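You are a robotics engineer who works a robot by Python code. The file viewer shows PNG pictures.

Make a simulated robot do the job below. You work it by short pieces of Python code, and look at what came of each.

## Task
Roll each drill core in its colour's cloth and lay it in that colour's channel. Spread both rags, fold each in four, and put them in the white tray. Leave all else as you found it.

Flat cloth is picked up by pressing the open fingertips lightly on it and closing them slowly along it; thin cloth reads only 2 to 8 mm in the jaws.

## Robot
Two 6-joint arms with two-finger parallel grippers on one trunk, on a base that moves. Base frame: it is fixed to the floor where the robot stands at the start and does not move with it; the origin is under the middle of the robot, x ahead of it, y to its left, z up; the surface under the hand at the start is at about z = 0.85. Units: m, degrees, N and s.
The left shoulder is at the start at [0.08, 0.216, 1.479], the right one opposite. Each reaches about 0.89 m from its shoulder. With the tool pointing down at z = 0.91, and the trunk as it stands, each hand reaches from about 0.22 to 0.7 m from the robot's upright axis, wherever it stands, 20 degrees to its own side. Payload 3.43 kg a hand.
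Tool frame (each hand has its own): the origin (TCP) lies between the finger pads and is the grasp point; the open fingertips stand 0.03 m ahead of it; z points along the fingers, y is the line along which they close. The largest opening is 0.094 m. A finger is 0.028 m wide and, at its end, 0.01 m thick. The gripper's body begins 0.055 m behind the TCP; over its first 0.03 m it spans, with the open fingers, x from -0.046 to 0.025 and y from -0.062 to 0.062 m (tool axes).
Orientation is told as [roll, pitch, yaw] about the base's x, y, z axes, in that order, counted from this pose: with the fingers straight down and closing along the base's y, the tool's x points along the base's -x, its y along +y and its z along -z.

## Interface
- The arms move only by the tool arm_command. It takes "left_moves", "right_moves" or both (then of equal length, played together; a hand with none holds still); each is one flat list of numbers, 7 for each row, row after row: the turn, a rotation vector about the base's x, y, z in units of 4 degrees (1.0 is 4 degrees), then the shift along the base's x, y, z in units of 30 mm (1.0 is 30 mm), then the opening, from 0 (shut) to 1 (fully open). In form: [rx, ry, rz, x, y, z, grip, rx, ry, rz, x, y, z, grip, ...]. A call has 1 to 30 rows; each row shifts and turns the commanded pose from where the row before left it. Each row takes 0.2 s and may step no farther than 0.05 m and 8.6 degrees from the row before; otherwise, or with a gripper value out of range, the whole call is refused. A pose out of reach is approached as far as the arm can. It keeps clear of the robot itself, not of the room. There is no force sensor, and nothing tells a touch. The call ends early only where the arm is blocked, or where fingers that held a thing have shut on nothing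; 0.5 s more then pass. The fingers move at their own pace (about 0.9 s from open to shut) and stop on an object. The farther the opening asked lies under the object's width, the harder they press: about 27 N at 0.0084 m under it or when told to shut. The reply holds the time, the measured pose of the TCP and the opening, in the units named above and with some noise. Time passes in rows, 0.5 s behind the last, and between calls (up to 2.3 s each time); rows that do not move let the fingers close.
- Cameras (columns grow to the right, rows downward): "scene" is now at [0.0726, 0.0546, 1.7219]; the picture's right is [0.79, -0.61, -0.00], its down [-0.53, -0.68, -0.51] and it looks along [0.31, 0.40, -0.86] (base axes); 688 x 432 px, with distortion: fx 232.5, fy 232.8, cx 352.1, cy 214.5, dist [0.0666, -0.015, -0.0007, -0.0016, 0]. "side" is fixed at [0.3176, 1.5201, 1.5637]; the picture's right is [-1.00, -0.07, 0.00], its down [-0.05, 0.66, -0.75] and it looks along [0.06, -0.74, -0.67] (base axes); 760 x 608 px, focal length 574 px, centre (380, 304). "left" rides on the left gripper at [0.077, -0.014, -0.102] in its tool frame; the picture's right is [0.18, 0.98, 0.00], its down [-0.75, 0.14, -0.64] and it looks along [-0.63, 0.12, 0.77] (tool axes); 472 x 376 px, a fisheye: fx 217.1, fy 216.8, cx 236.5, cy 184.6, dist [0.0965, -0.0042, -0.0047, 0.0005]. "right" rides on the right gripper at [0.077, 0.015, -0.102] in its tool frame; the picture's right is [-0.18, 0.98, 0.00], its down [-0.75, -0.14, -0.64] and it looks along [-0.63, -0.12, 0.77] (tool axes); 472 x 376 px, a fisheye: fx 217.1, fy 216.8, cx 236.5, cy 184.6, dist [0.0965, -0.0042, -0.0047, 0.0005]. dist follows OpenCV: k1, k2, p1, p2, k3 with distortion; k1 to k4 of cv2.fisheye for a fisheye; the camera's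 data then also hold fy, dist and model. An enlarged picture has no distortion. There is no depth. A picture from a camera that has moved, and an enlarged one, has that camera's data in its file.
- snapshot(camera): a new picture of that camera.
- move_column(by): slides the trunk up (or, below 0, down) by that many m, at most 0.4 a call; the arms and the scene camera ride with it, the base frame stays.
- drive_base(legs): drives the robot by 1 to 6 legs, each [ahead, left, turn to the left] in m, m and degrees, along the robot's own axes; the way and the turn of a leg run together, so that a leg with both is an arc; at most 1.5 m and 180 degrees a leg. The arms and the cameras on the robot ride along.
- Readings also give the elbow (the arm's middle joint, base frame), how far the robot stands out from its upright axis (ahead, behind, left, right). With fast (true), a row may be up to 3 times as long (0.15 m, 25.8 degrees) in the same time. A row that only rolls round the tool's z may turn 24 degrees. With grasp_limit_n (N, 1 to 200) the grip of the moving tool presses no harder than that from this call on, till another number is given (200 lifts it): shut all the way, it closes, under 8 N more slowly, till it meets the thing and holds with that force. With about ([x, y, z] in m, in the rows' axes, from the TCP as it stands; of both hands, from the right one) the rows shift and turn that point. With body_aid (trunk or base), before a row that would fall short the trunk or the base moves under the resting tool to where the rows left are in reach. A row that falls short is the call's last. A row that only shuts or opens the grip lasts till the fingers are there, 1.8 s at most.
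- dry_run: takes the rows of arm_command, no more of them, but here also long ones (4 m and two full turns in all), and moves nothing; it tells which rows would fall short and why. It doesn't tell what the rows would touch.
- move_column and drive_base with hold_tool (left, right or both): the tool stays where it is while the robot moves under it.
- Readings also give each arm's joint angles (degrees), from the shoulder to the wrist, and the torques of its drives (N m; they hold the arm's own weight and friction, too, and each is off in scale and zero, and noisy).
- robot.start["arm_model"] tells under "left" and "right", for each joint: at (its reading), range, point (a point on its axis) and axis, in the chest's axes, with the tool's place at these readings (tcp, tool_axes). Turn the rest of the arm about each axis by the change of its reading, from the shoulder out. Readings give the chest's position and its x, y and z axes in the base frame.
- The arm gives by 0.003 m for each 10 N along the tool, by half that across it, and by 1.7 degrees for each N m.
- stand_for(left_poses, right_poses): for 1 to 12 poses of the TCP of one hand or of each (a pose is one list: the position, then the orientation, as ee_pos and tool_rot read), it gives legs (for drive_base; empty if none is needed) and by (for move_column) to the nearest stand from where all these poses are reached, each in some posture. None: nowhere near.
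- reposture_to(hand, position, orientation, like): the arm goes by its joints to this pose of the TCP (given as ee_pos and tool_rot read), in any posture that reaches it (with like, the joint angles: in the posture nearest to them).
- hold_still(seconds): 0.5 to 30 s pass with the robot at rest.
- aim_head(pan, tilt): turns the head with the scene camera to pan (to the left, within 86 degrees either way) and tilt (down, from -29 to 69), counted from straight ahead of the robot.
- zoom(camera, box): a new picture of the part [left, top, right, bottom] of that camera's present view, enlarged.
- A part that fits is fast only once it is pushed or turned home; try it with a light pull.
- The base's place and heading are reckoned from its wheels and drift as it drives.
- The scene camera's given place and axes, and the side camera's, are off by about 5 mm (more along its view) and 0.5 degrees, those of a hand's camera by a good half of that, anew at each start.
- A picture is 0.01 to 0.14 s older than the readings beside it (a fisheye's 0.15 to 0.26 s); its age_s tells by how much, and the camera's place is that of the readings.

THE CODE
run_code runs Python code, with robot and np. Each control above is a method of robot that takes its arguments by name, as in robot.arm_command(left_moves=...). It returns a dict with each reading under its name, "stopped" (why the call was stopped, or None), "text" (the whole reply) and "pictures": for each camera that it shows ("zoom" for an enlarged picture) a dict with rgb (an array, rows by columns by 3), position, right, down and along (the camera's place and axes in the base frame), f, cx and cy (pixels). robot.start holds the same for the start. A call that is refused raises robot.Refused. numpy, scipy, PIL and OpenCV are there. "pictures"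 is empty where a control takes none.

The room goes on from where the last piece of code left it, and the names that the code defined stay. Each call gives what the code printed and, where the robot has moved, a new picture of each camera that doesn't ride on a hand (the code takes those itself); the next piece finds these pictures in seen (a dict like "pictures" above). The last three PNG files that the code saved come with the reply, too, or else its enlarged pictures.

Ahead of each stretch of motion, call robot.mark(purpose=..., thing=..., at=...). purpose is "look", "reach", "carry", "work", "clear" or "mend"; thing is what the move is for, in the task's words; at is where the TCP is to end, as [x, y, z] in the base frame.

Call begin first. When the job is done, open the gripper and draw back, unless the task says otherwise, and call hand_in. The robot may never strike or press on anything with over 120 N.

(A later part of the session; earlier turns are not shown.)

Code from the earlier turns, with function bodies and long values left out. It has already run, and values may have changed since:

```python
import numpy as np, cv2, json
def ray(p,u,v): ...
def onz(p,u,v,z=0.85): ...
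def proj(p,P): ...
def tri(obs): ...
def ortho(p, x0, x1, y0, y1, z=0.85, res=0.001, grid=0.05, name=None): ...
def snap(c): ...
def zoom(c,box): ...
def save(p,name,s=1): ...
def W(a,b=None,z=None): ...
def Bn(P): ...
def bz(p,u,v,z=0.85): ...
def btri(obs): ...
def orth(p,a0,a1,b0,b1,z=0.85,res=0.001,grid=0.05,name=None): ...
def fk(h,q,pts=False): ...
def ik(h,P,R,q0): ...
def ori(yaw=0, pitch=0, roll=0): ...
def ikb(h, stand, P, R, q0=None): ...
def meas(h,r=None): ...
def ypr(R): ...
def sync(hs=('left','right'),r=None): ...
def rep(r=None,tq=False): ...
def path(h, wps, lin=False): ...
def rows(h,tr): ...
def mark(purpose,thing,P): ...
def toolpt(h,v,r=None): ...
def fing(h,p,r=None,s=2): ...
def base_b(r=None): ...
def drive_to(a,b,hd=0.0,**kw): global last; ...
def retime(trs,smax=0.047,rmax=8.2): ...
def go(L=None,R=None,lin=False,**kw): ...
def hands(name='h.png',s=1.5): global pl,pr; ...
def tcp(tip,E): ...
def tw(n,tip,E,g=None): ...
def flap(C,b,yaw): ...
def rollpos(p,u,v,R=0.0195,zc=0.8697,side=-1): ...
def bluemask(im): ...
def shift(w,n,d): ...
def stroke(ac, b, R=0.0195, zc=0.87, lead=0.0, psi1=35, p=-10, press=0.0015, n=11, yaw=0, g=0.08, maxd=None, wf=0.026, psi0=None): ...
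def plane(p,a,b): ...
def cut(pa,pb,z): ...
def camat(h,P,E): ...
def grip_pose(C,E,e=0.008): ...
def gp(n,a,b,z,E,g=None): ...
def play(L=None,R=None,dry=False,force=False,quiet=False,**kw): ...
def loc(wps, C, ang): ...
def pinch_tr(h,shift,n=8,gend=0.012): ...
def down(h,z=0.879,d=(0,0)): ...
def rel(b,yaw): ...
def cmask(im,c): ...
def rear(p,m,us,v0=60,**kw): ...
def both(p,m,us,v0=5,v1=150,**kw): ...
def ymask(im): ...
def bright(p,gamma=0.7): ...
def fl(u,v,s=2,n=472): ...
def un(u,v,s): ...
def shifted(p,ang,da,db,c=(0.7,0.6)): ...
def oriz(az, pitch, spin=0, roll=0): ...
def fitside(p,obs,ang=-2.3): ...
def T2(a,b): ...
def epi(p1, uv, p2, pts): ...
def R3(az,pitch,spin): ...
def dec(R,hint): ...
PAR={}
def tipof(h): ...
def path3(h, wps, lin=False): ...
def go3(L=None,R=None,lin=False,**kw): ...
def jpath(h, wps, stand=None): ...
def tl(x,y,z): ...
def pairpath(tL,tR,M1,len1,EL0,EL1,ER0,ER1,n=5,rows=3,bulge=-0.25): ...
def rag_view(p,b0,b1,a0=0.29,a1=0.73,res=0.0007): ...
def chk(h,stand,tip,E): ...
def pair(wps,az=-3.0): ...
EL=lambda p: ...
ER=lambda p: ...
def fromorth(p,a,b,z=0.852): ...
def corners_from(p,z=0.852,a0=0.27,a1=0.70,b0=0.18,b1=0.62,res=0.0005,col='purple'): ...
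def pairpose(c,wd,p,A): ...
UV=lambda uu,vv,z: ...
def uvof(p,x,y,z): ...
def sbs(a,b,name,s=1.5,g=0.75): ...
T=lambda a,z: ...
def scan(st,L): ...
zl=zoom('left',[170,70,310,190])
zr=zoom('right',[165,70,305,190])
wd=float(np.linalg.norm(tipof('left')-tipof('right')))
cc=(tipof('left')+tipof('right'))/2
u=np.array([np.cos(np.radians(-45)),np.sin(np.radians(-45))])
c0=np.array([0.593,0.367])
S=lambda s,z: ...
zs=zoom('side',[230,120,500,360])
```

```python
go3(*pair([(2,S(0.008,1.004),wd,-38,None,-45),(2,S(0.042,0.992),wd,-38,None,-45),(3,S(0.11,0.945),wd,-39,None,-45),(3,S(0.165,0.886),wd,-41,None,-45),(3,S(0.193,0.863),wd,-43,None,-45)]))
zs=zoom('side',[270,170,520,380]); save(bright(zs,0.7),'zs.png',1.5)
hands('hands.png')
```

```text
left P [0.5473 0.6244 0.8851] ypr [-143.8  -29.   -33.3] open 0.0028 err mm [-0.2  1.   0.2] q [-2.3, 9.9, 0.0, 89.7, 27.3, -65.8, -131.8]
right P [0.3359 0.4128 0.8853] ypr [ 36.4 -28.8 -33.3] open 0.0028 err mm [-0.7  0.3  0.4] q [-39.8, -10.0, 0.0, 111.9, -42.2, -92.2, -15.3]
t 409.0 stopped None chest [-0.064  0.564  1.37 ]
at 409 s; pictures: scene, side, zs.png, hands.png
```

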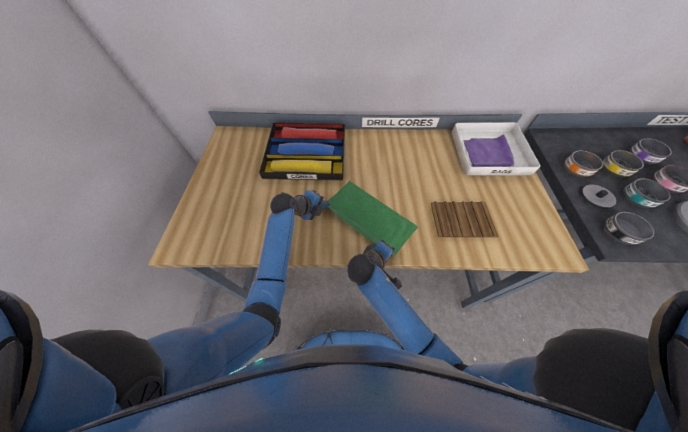

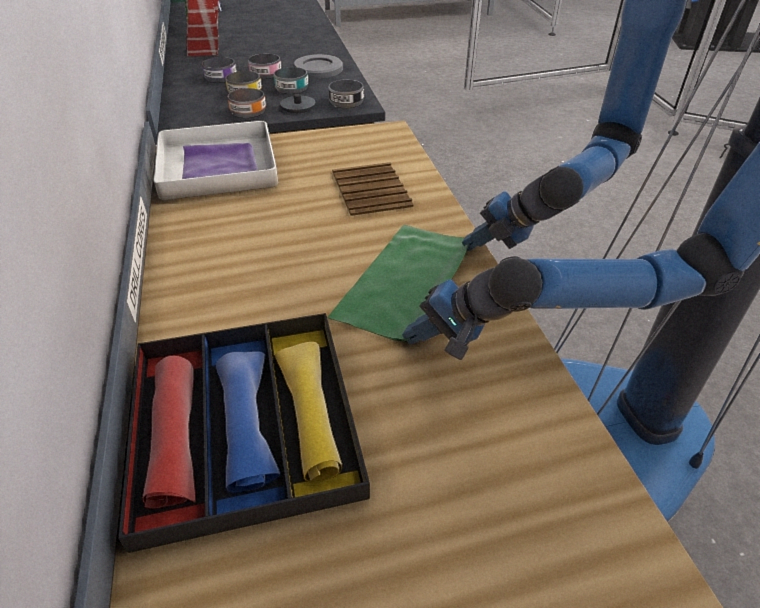

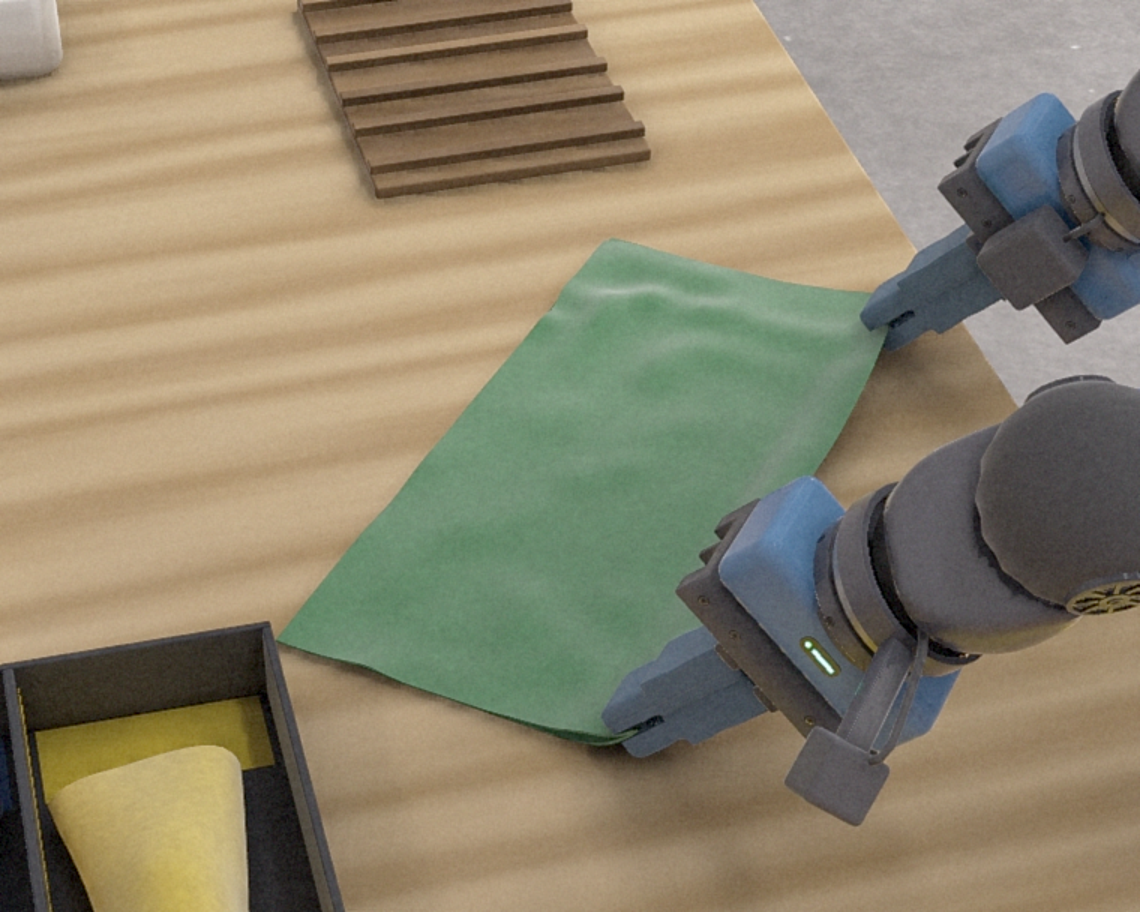

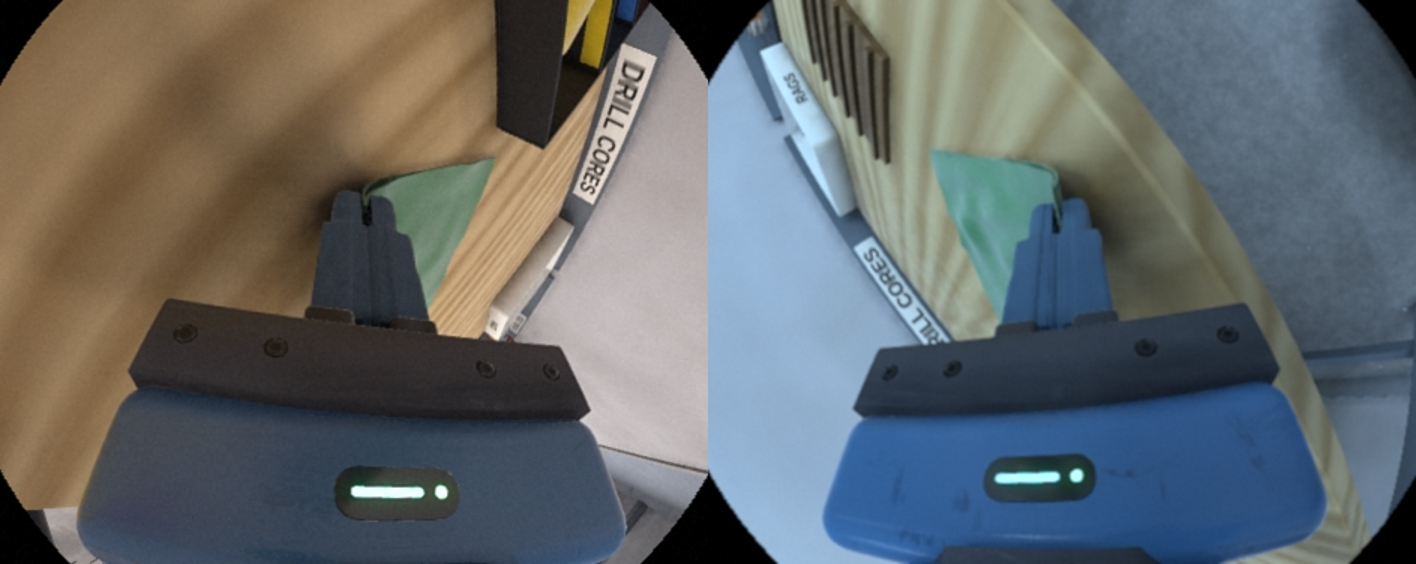

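```python
mark('clear','green rag',S(0.205,0.94))
go3(*pair([(2,S(0.195,0.8645),wd,-43,0.022,-45),(2,S(0.206,0.876),wd,-43,0.03,-45),(3,S(0.205,0.915),wd,-32,0.045,-42)]),quiet=True)
z1=zoom('scene',[315,170,435,270]); zs=zoom('side',[290,190,520,370])
orth(z1,0.29,0.71,0.24,0.68,z=0.853,res=0.0005,grid=0.02,name='o.png')
save(bright(zs,0.7),'zs.png',1.5)
pl0=snap('left'); pr0=snap('right')
hands('hands.png')
```

```text
at 411 s; pictures: scene, side, o.png, zs.png, hands.png
```

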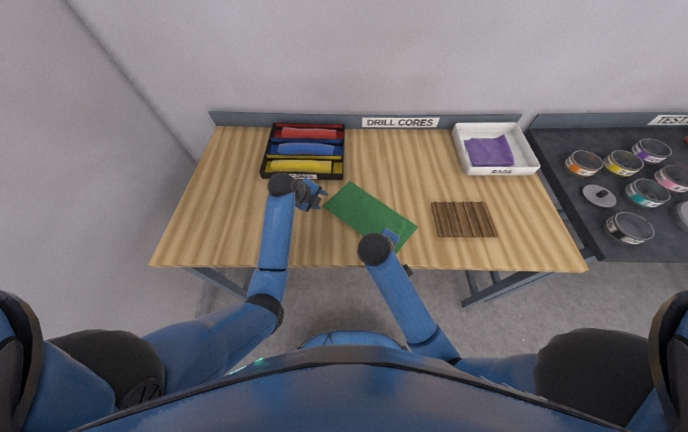

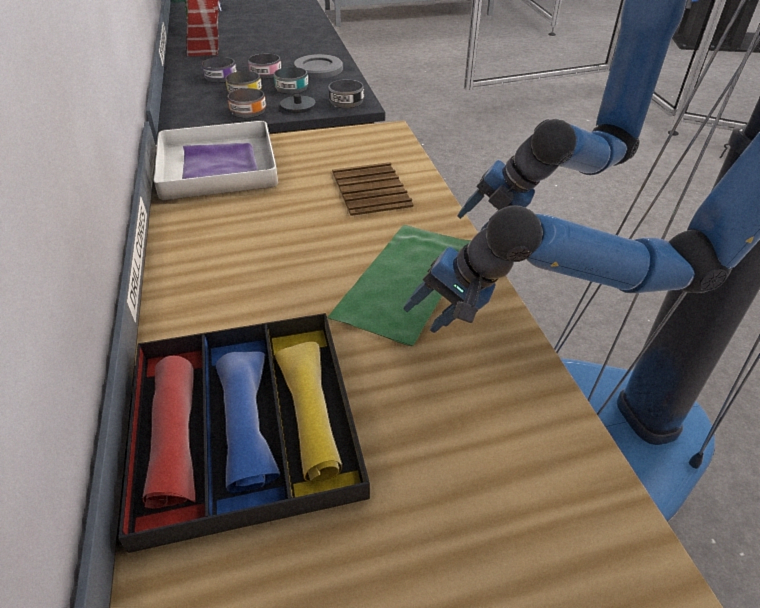

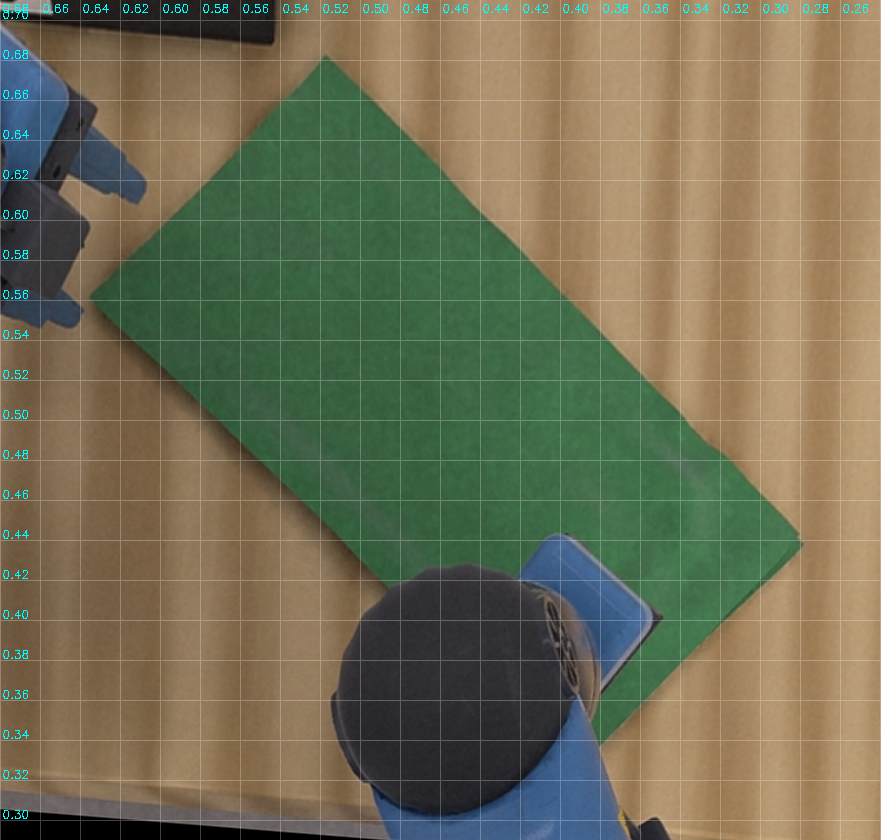

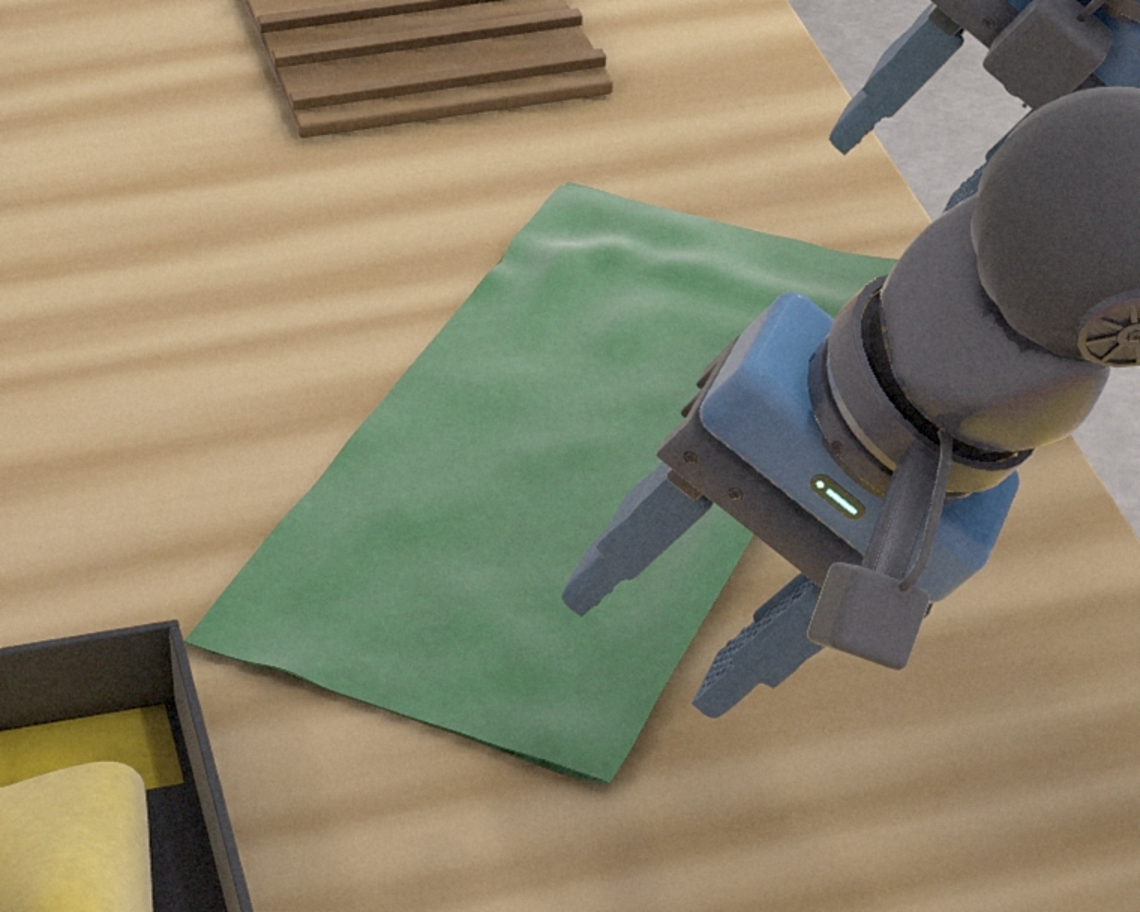

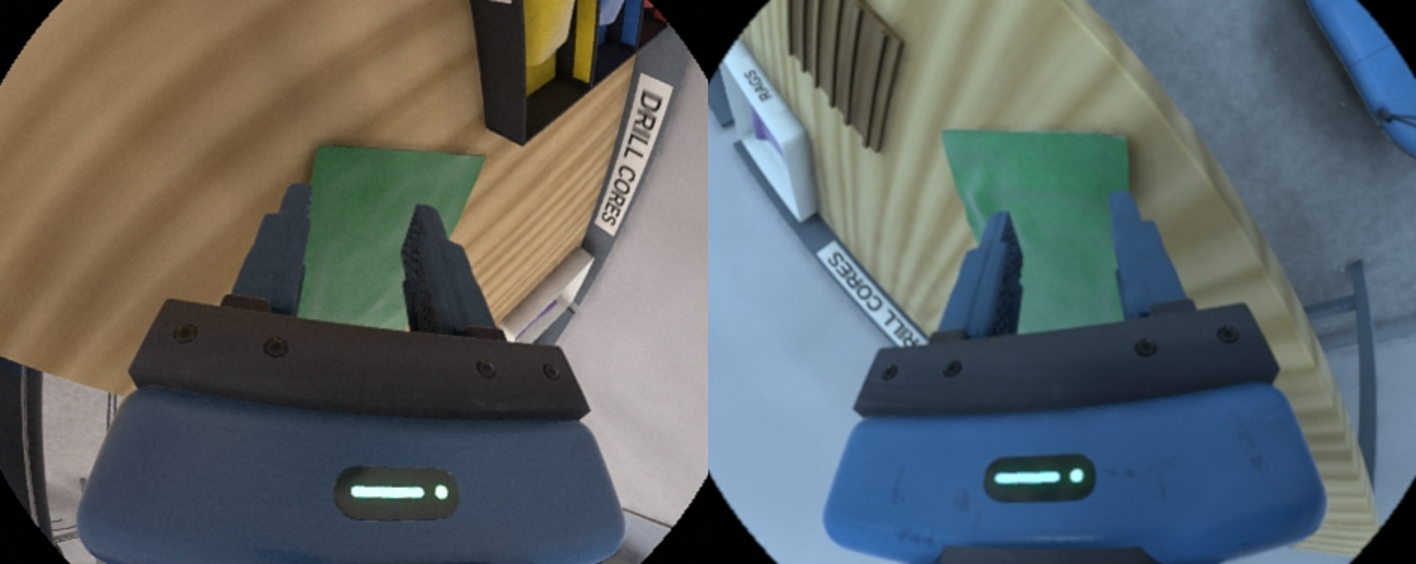

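```python
v=np.array([-u[1],u[0]])
UV=lambda uu,vv,z:(*(uu*u+vv*v),z)
gl=(-0.037,0.677); gr=(0.094,0.679)
print(UV(*gl,0),UV(*gr,0))
mark('reach','green rag',UV(0.0285,0.678,0.88))
go3([(5,(0.515,0.60,0.925),(0,-12,-90),0.056),(5,UV(*gl,0.885),(45,0,-90),0.056)],
    [(5,(0.475,0.39,0.92),(0,-10,90),0.056),(5,UV(*gr,0.885),(45,0,90),0.056)])
pl0=snap('left'); pr0=snap('right')
hands('hands.png')
```

```text
(np.float64(0.4525483399593904), np.float64(0.504874241767195), 0) (np.float64(0.5465935418572012), np.float64(0.41365746699413036), 0)
left P [0.4523 0.5053 0.9149] ypr [-44.8   0.2   0.4] open 0.0563 err mm [-0.3  0.5 -0.1] q [-28.1, 24.7, 0.0, 83.6, -0.2, -108.6, -12.2]
right P [0.5472 0.4146 0.9155] ypr [ 1.35e+02 -1.00e-01 -1.00e-01] open 0.0563 err mm [0.6 1.  0.5] q [-12.1, 34.1, 0.0, 68.0, -0.2, -102.0, -127.5]
t 414.2 stopped None chest [-0.063  0.565  1.37 ]
at 414 s; pictures: scene, side, hands.png
```

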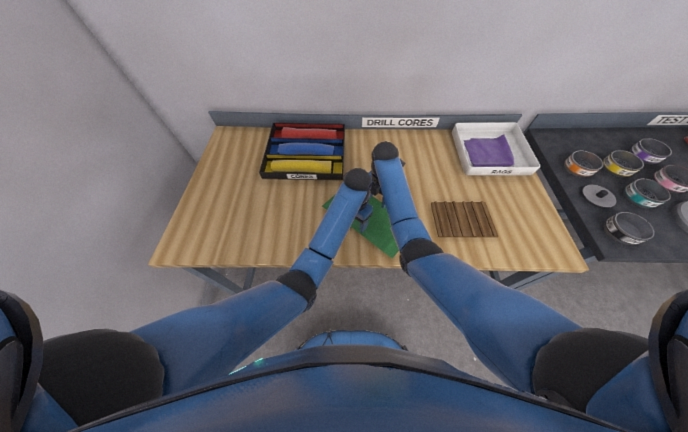

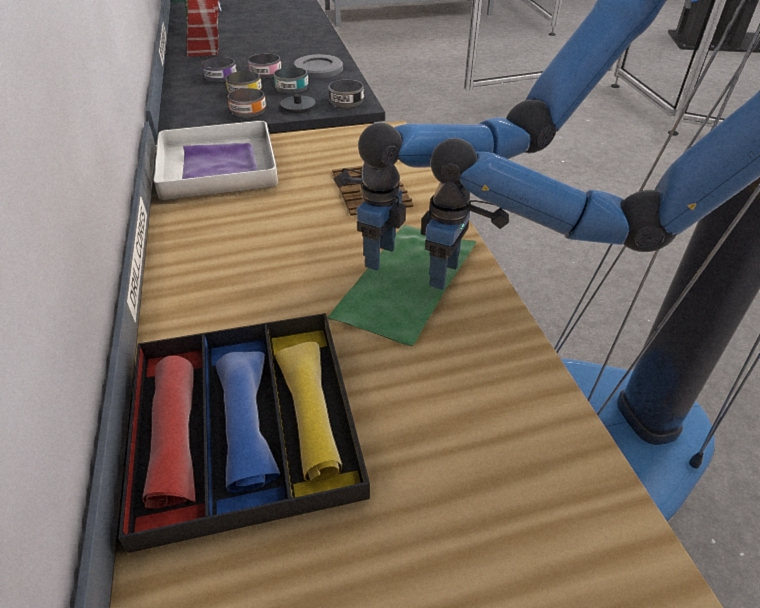

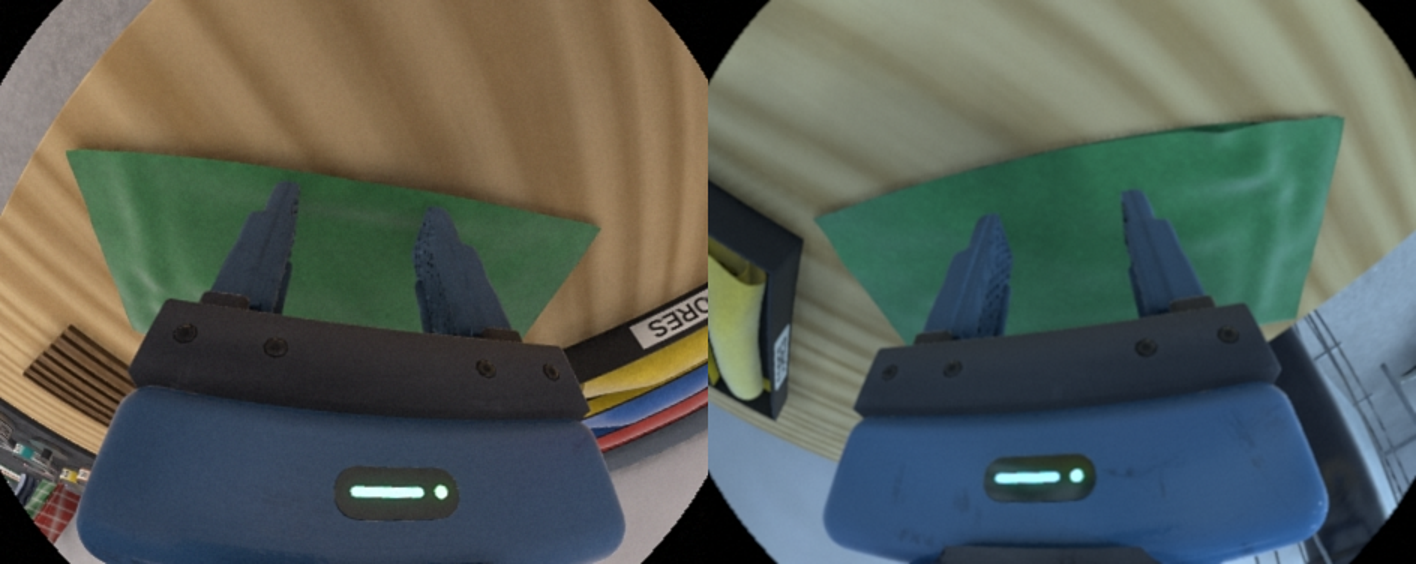

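```python
a1=uvof(pl0,67,151,0.858); a2=uvof(pl0,600,229,0.858); a3=uvof(pl0,360,177,0.857)
b1=uvof(pr0,815-708,219,0.853); b2=uvof(pr0,1342-708,118,0.853); b3=uvof(pr0,1060-708,149,0.853)
print(a1,a2,a3,(a1[1]+a2[1])/2); print(b1,b2,b3,(b1[1]+b2[1])/2)
gl=(a3[0]+0.0165, 0.5*(0.6755+(a1[1]+a2[1])/2-0.003)+0.001); gr=(min(0.096,b3[0]-0.019),0.5*(0.678+(b1[1]+b2[1])/2)+0.001)
print(gl,gr)
assert abs(gl[0]+0.037)<0.008 and abs(gl[1]-0.677)<0.006 and abs(gr[0]-0.094)<0.006 and abs(gr[1]-0.679)<0.006
go3([(3,UV(*gl,0.860),None,None),(2,UV(*gl,0.8503),None,None)],[(3,UV(*gr,0.860),None,None),(2,UV(*gr,0.8500),None,None)])
play(pinch_tr('left',np.array([0,0,0.]),n=5),pinch_tr('right',np.array([0,0,0.]),n=5))
zl=zoom('left',[170,70,310,190]); zr=zoom('right',[165,70,305,190]); sbs(zl,zr,'zlr.png')
zs=zoom('side',[300,190,500,360]); save(bright(zs,0.7),'zs.png',1.5)
hands('hands.png')
```

```text
[-0.0476  0.5058] [-0.0541  0.8364] [-0.0508  0.6778] 0.6711
[0.115  0.8401] [0.1216 0.5145] [0.1196 0.6759] 0.6773
(np.float64(-0.0343), np.float64(0.6728000000000001)) (0.096, np.float64(0.6786500000000001))
left P [0.4512 0.5004 0.8829] ypr [-45.   -0.    0.1] open 0.0563 err mm [-0.3  0.4  2.6] q [-28.5, 24.1, 0.0, 78.5, -0.1, -102.7, -11.9]
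right P [0.5479 0.4128 0.8825] ypr [134.8  -0.4  -0.2] open 0.0563 err mm [0.1 0.8 2.5] q [-11.9, 34.0, 0.0, 62.1, -0.3, -95.8, -127.5]
t 415.7 stopped None chest [-0.065  0.565  1.37 ]
left P [0.4512 0.5006 0.883 ] ypr [-44.9  -0.3   0. ] open 0.0077 err mm [-0.3  0.6  2.7] q [-28.6, 23.9, 0.0, 79.0, -0.2, -102.6, -11.8]
right P [0.548  0.4132 0.8826] ypr [135.   -0.4   0. ] open 0.0105 err mm [0.2 1.2 2.6] q [-11.8, 33.8, 0.0, 62.5, 0.0, -95.9, -127.8]
t 423.9 stopped None chest [-0.064  0.565  1.37 ]
at 424 s; pictures: scene, side, zlr.png, zs.png, hands.png
```

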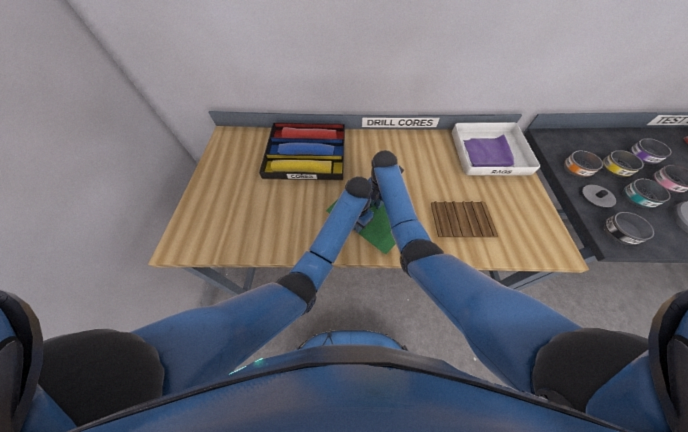

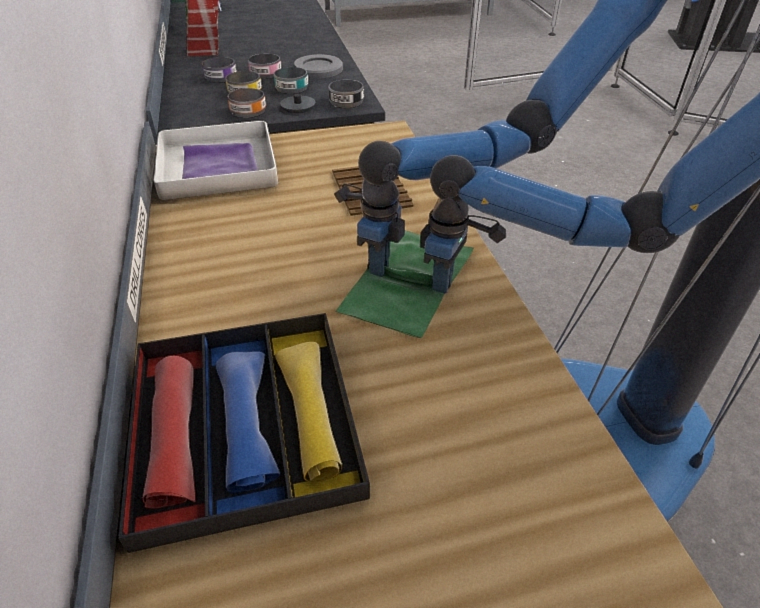

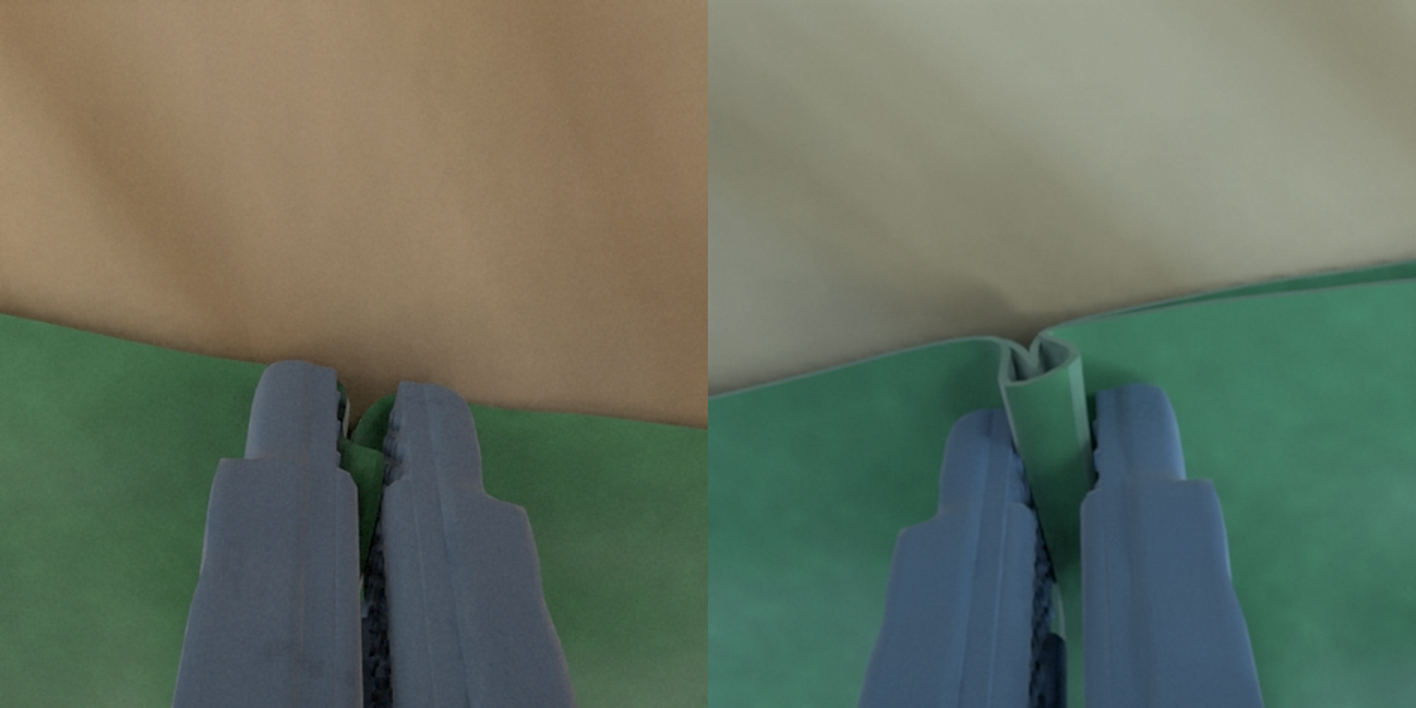

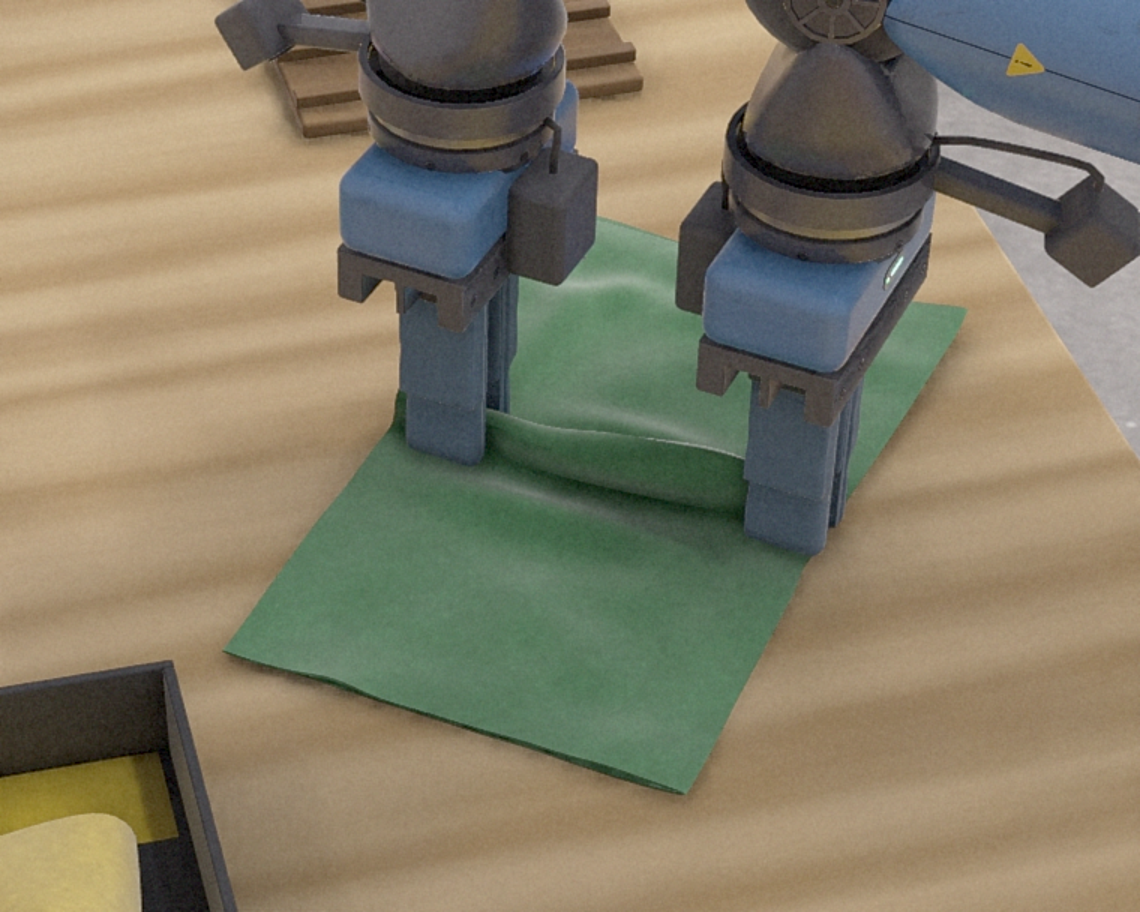

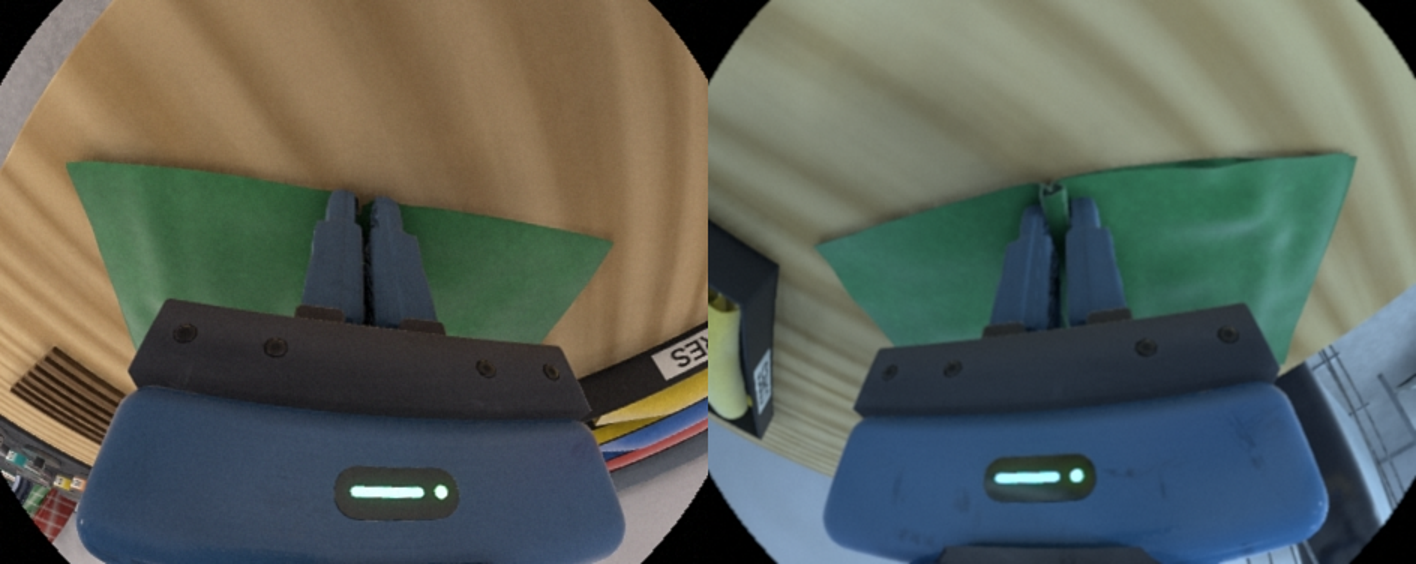

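```python
tl,tr_=tipof('left'),tipof('right'); wd=float(np.linalg.norm(tl-tr_)); cc=(tl+tr_)/2; A0=np.degrees(np.arctan2(-(tl-tr_)[0],(tl-tr_)[1])); print(wd,cc,A0)
mark('work','green rag',(0.62,0.50,1.12))
go3(*pair([(3,(cc[0]+0.002,cc[1],0.885),wd,-4,None,A0)]))
zl=zoom('left',[170,70,310,190]); zr=zoom('right',[165,70,305,190]); sbs(zl,zr,'zlr.png')
zs=zoom('side',[300,190,500,360]); save(bright(zs,0.7),'zs.png',1.5)
```

```text
0.13043160084887404 [0.49962397 0.45599549 0.85015   ] 47.570647552030756
left P [0.4517 0.4999 0.9151] ypr [-42.2  -2.8   3. ] open 0.007 err mm [-0.3  1.5  0.2] q [-30.3, 24.5, 0.0, 83.9, -4.3, -107.6, -8.8]
right P [0.5485 0.4113 0.9144] ypr [137.5  -2.6   2.8] open 0.0105 err mm [ 0.1  0.8 -0.5] q [-10.7, 32.3, 0.0, 70.8, 2.5, -100.2, -130.8]
t 425.0 stopped None chest [-0.063  0.564  1.37 ]
at 425 s; pictures: scene, side, zlr.png, zs.png
```

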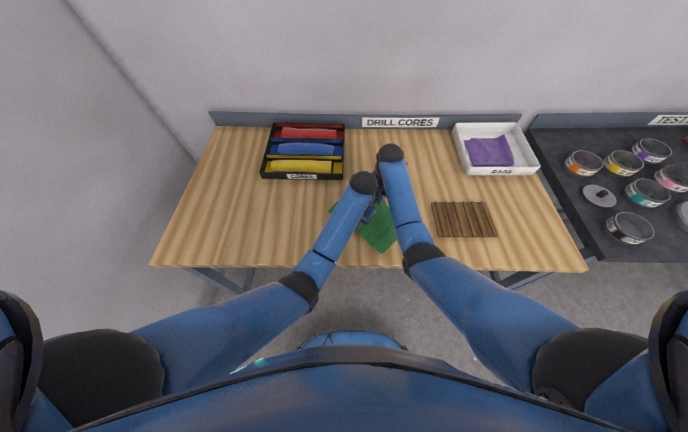

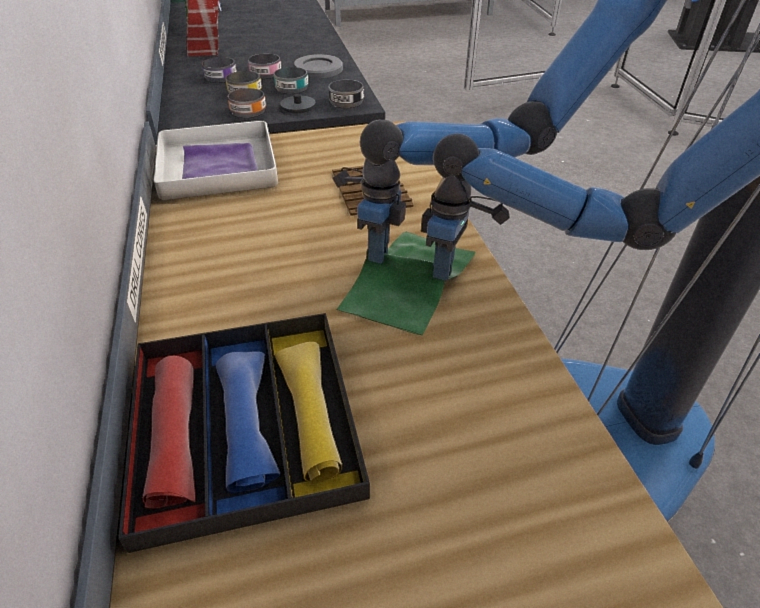

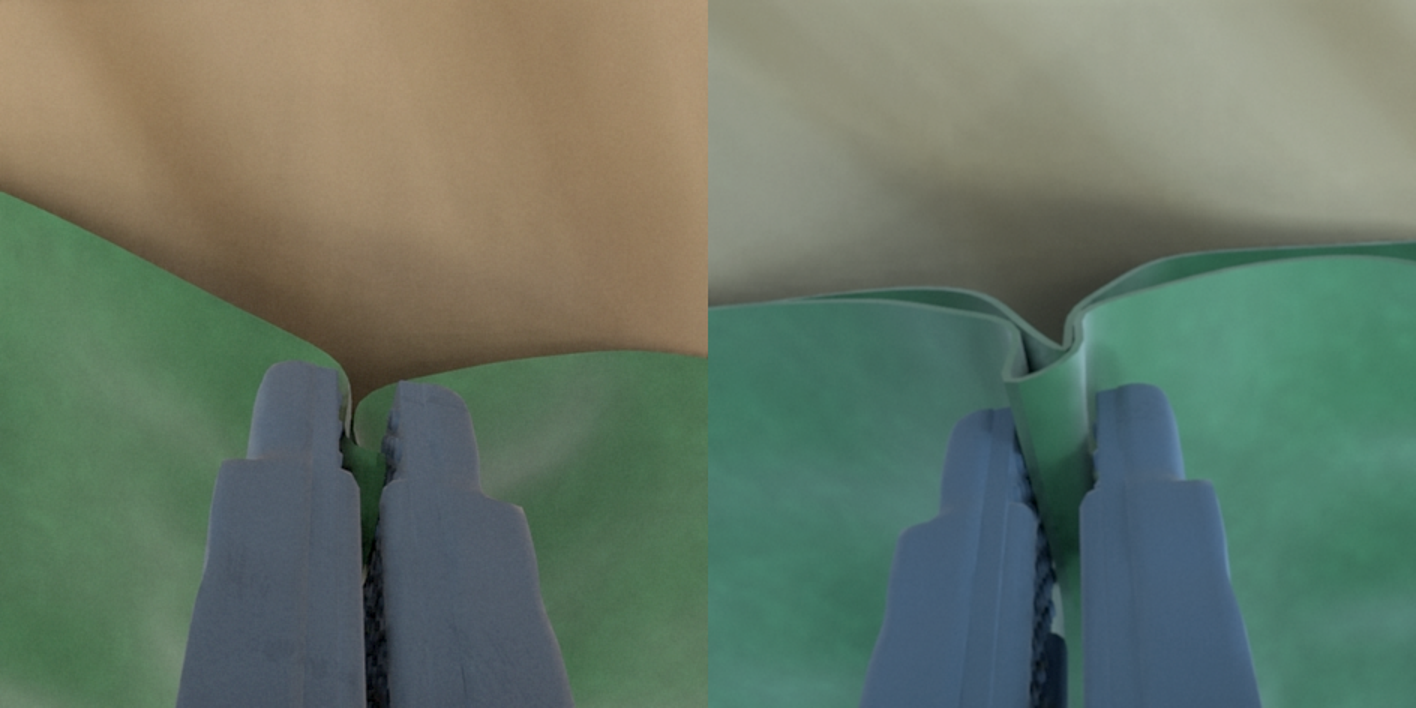

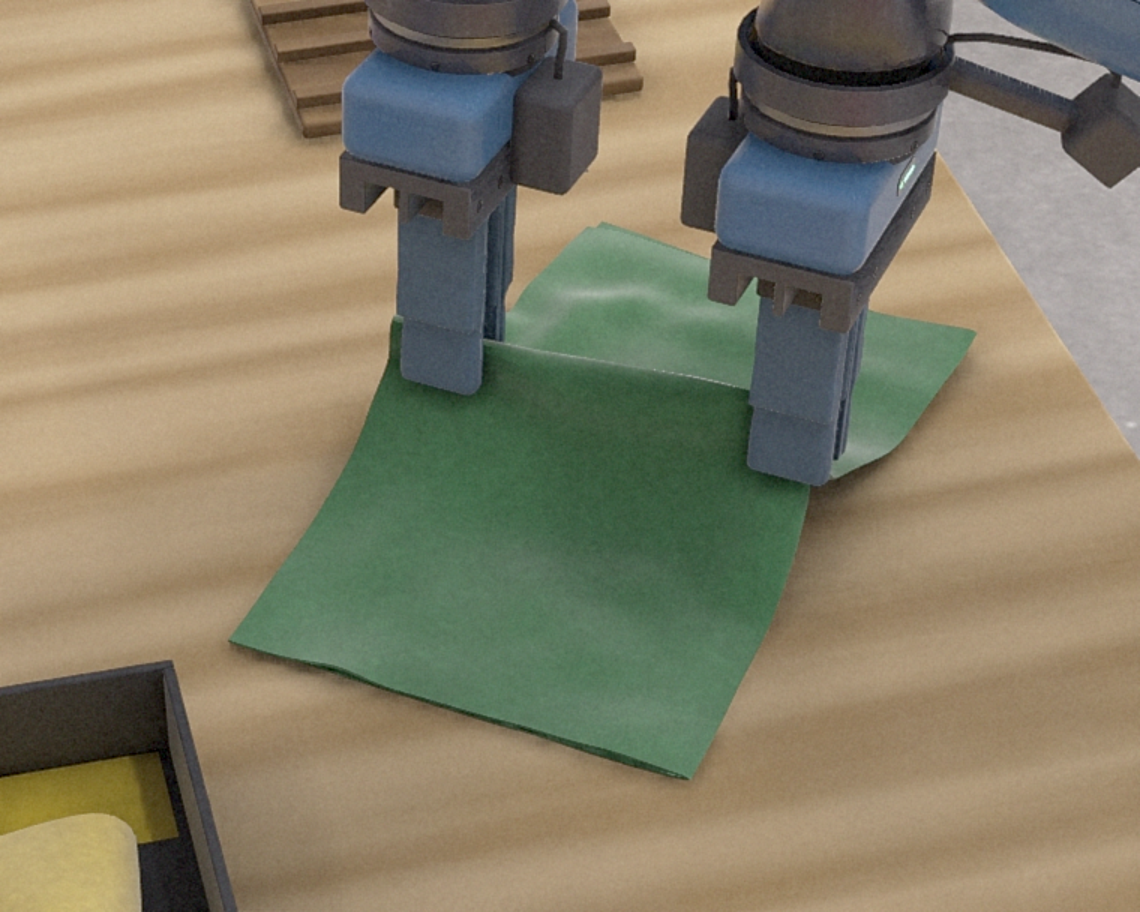

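```python
mark('mend','green rag',UV(0.096,0.674,0.88))
gr2=(0.096,0.6735)
go3([(3,UV(*gl,0.8535),(45,0,-90),None),(5,UV(*gl,0.853),None,None)],
    [(3,UV(*gr,0.8545),(45,0,90),None),(3,UV(*gr2,0.8555),None,0.034),(2,UV(*gr2,0.850),None,None)],lin=True)
zl=zoom('left',[170,70,310,190]); zr=zoom('right',[165,70,305,190]); sbs(zl,zr,'zlr.png')
zs=zoom('side',[300,190,500,360]); save(bright(zs,0.7),'zs.png',1.5)
```

```text
left P [0.4507 0.5013 0.8834] ypr [-45.1  -0.    0.1] open 0.0073 err mm [-0.8  1.3  0.4] q [-28.5, 24.0, 0.0, 78.9, -0.1, -102.9, -12.0]
right P [0.5447 0.4093 0.8825] ypr [ 1.349e+02 -1.000e-01 -1.000e-01] open 0.0343 err mm [0.6 0.9 2.5] q [-11.5, 33.3, 0.0, 63.3, -0.1, -96.5, -128.0]
t 427.6 stopped None chest [-0.064  0.565  1.37 ]
at 428 s; pictures: scene, side, zlr.png, zs.png
```

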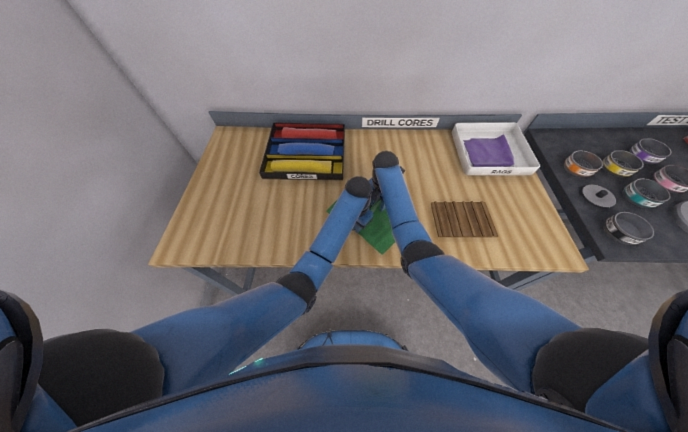

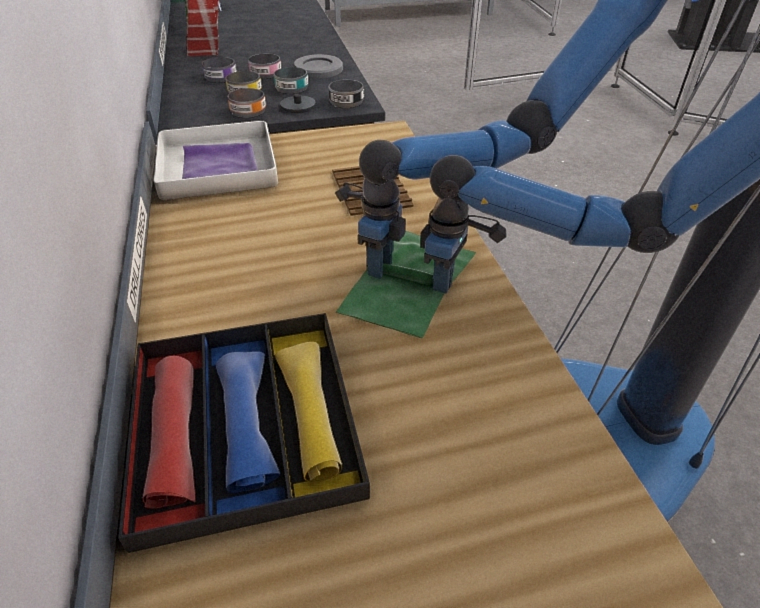

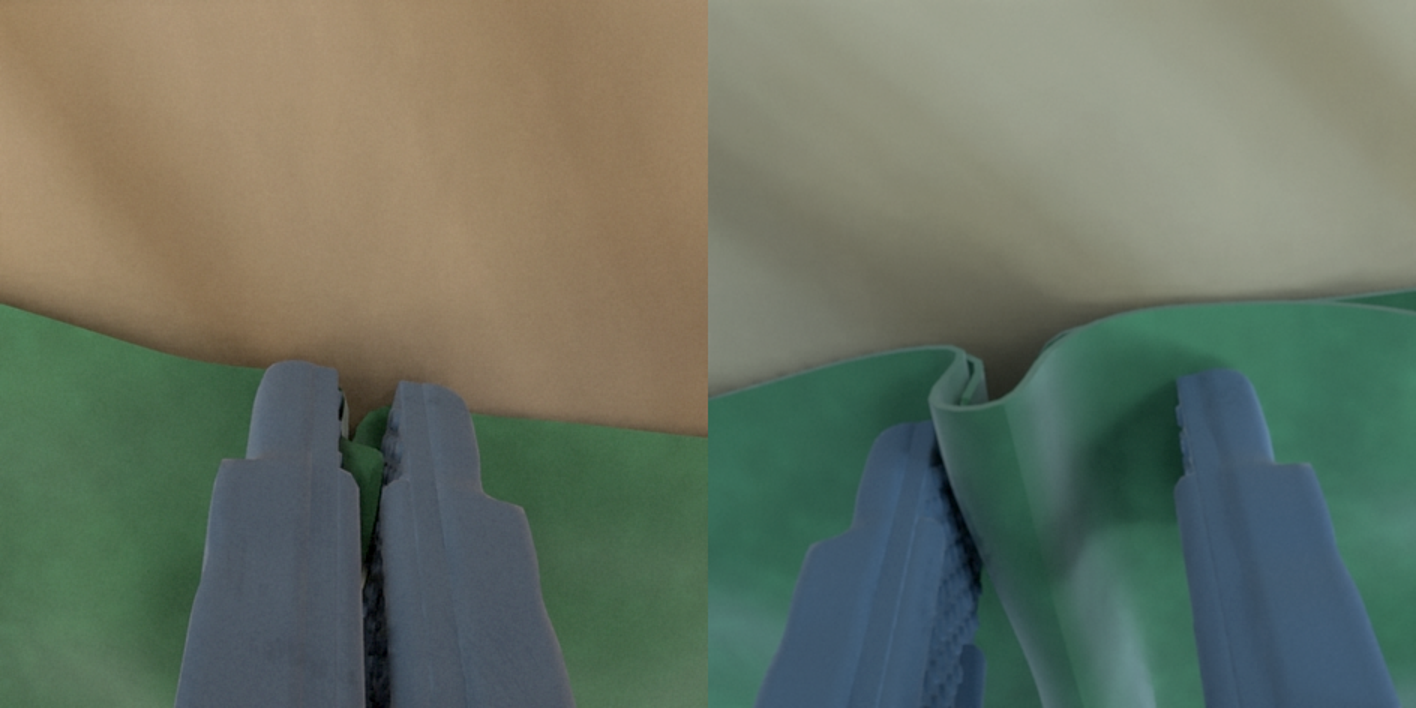

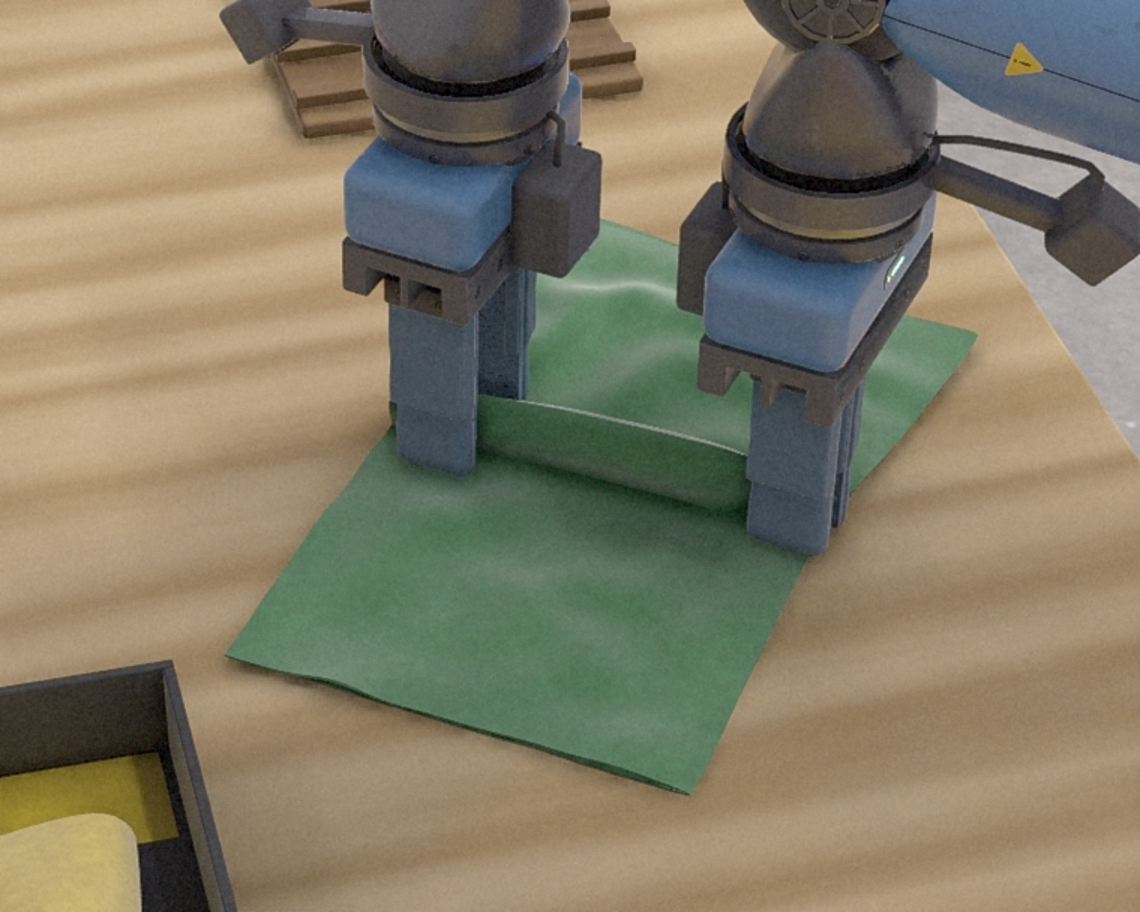

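```python
play(None,pinch_tr('right',np.array([v[0],v[1],0.])*0.004,n=3))
zl=zoom('left',[170,70,310,190]); zr=zoom('right',[165,70,305,190]); sbs(zl,zr,'zlr.png')
hands('hands.png')
```

```text
left P [0.4509 0.5011 0.8834] ypr [-45.1  -0.    0.1] open 0.0073 err mm [-0.6  1.1  0.4] q [-28.5, 24.0, 0.0, 78.9, -0.1, -103.0, -12.0]
right P [0.5471 0.4117 0.8827] ypr [ 1.347e+02 -4.000e-01  1.000e-01] open 0.0049 err mm [0.1 0.5 2.7] q [-11.7, 33.6, 0.0, 62.8, 0.0, -96.1, -127.6]
t 430.0 stopped None chest [-0.064  0.564  1.37 ]
at 430 s; pictures: scene, side, zlr.png, hands.png
```

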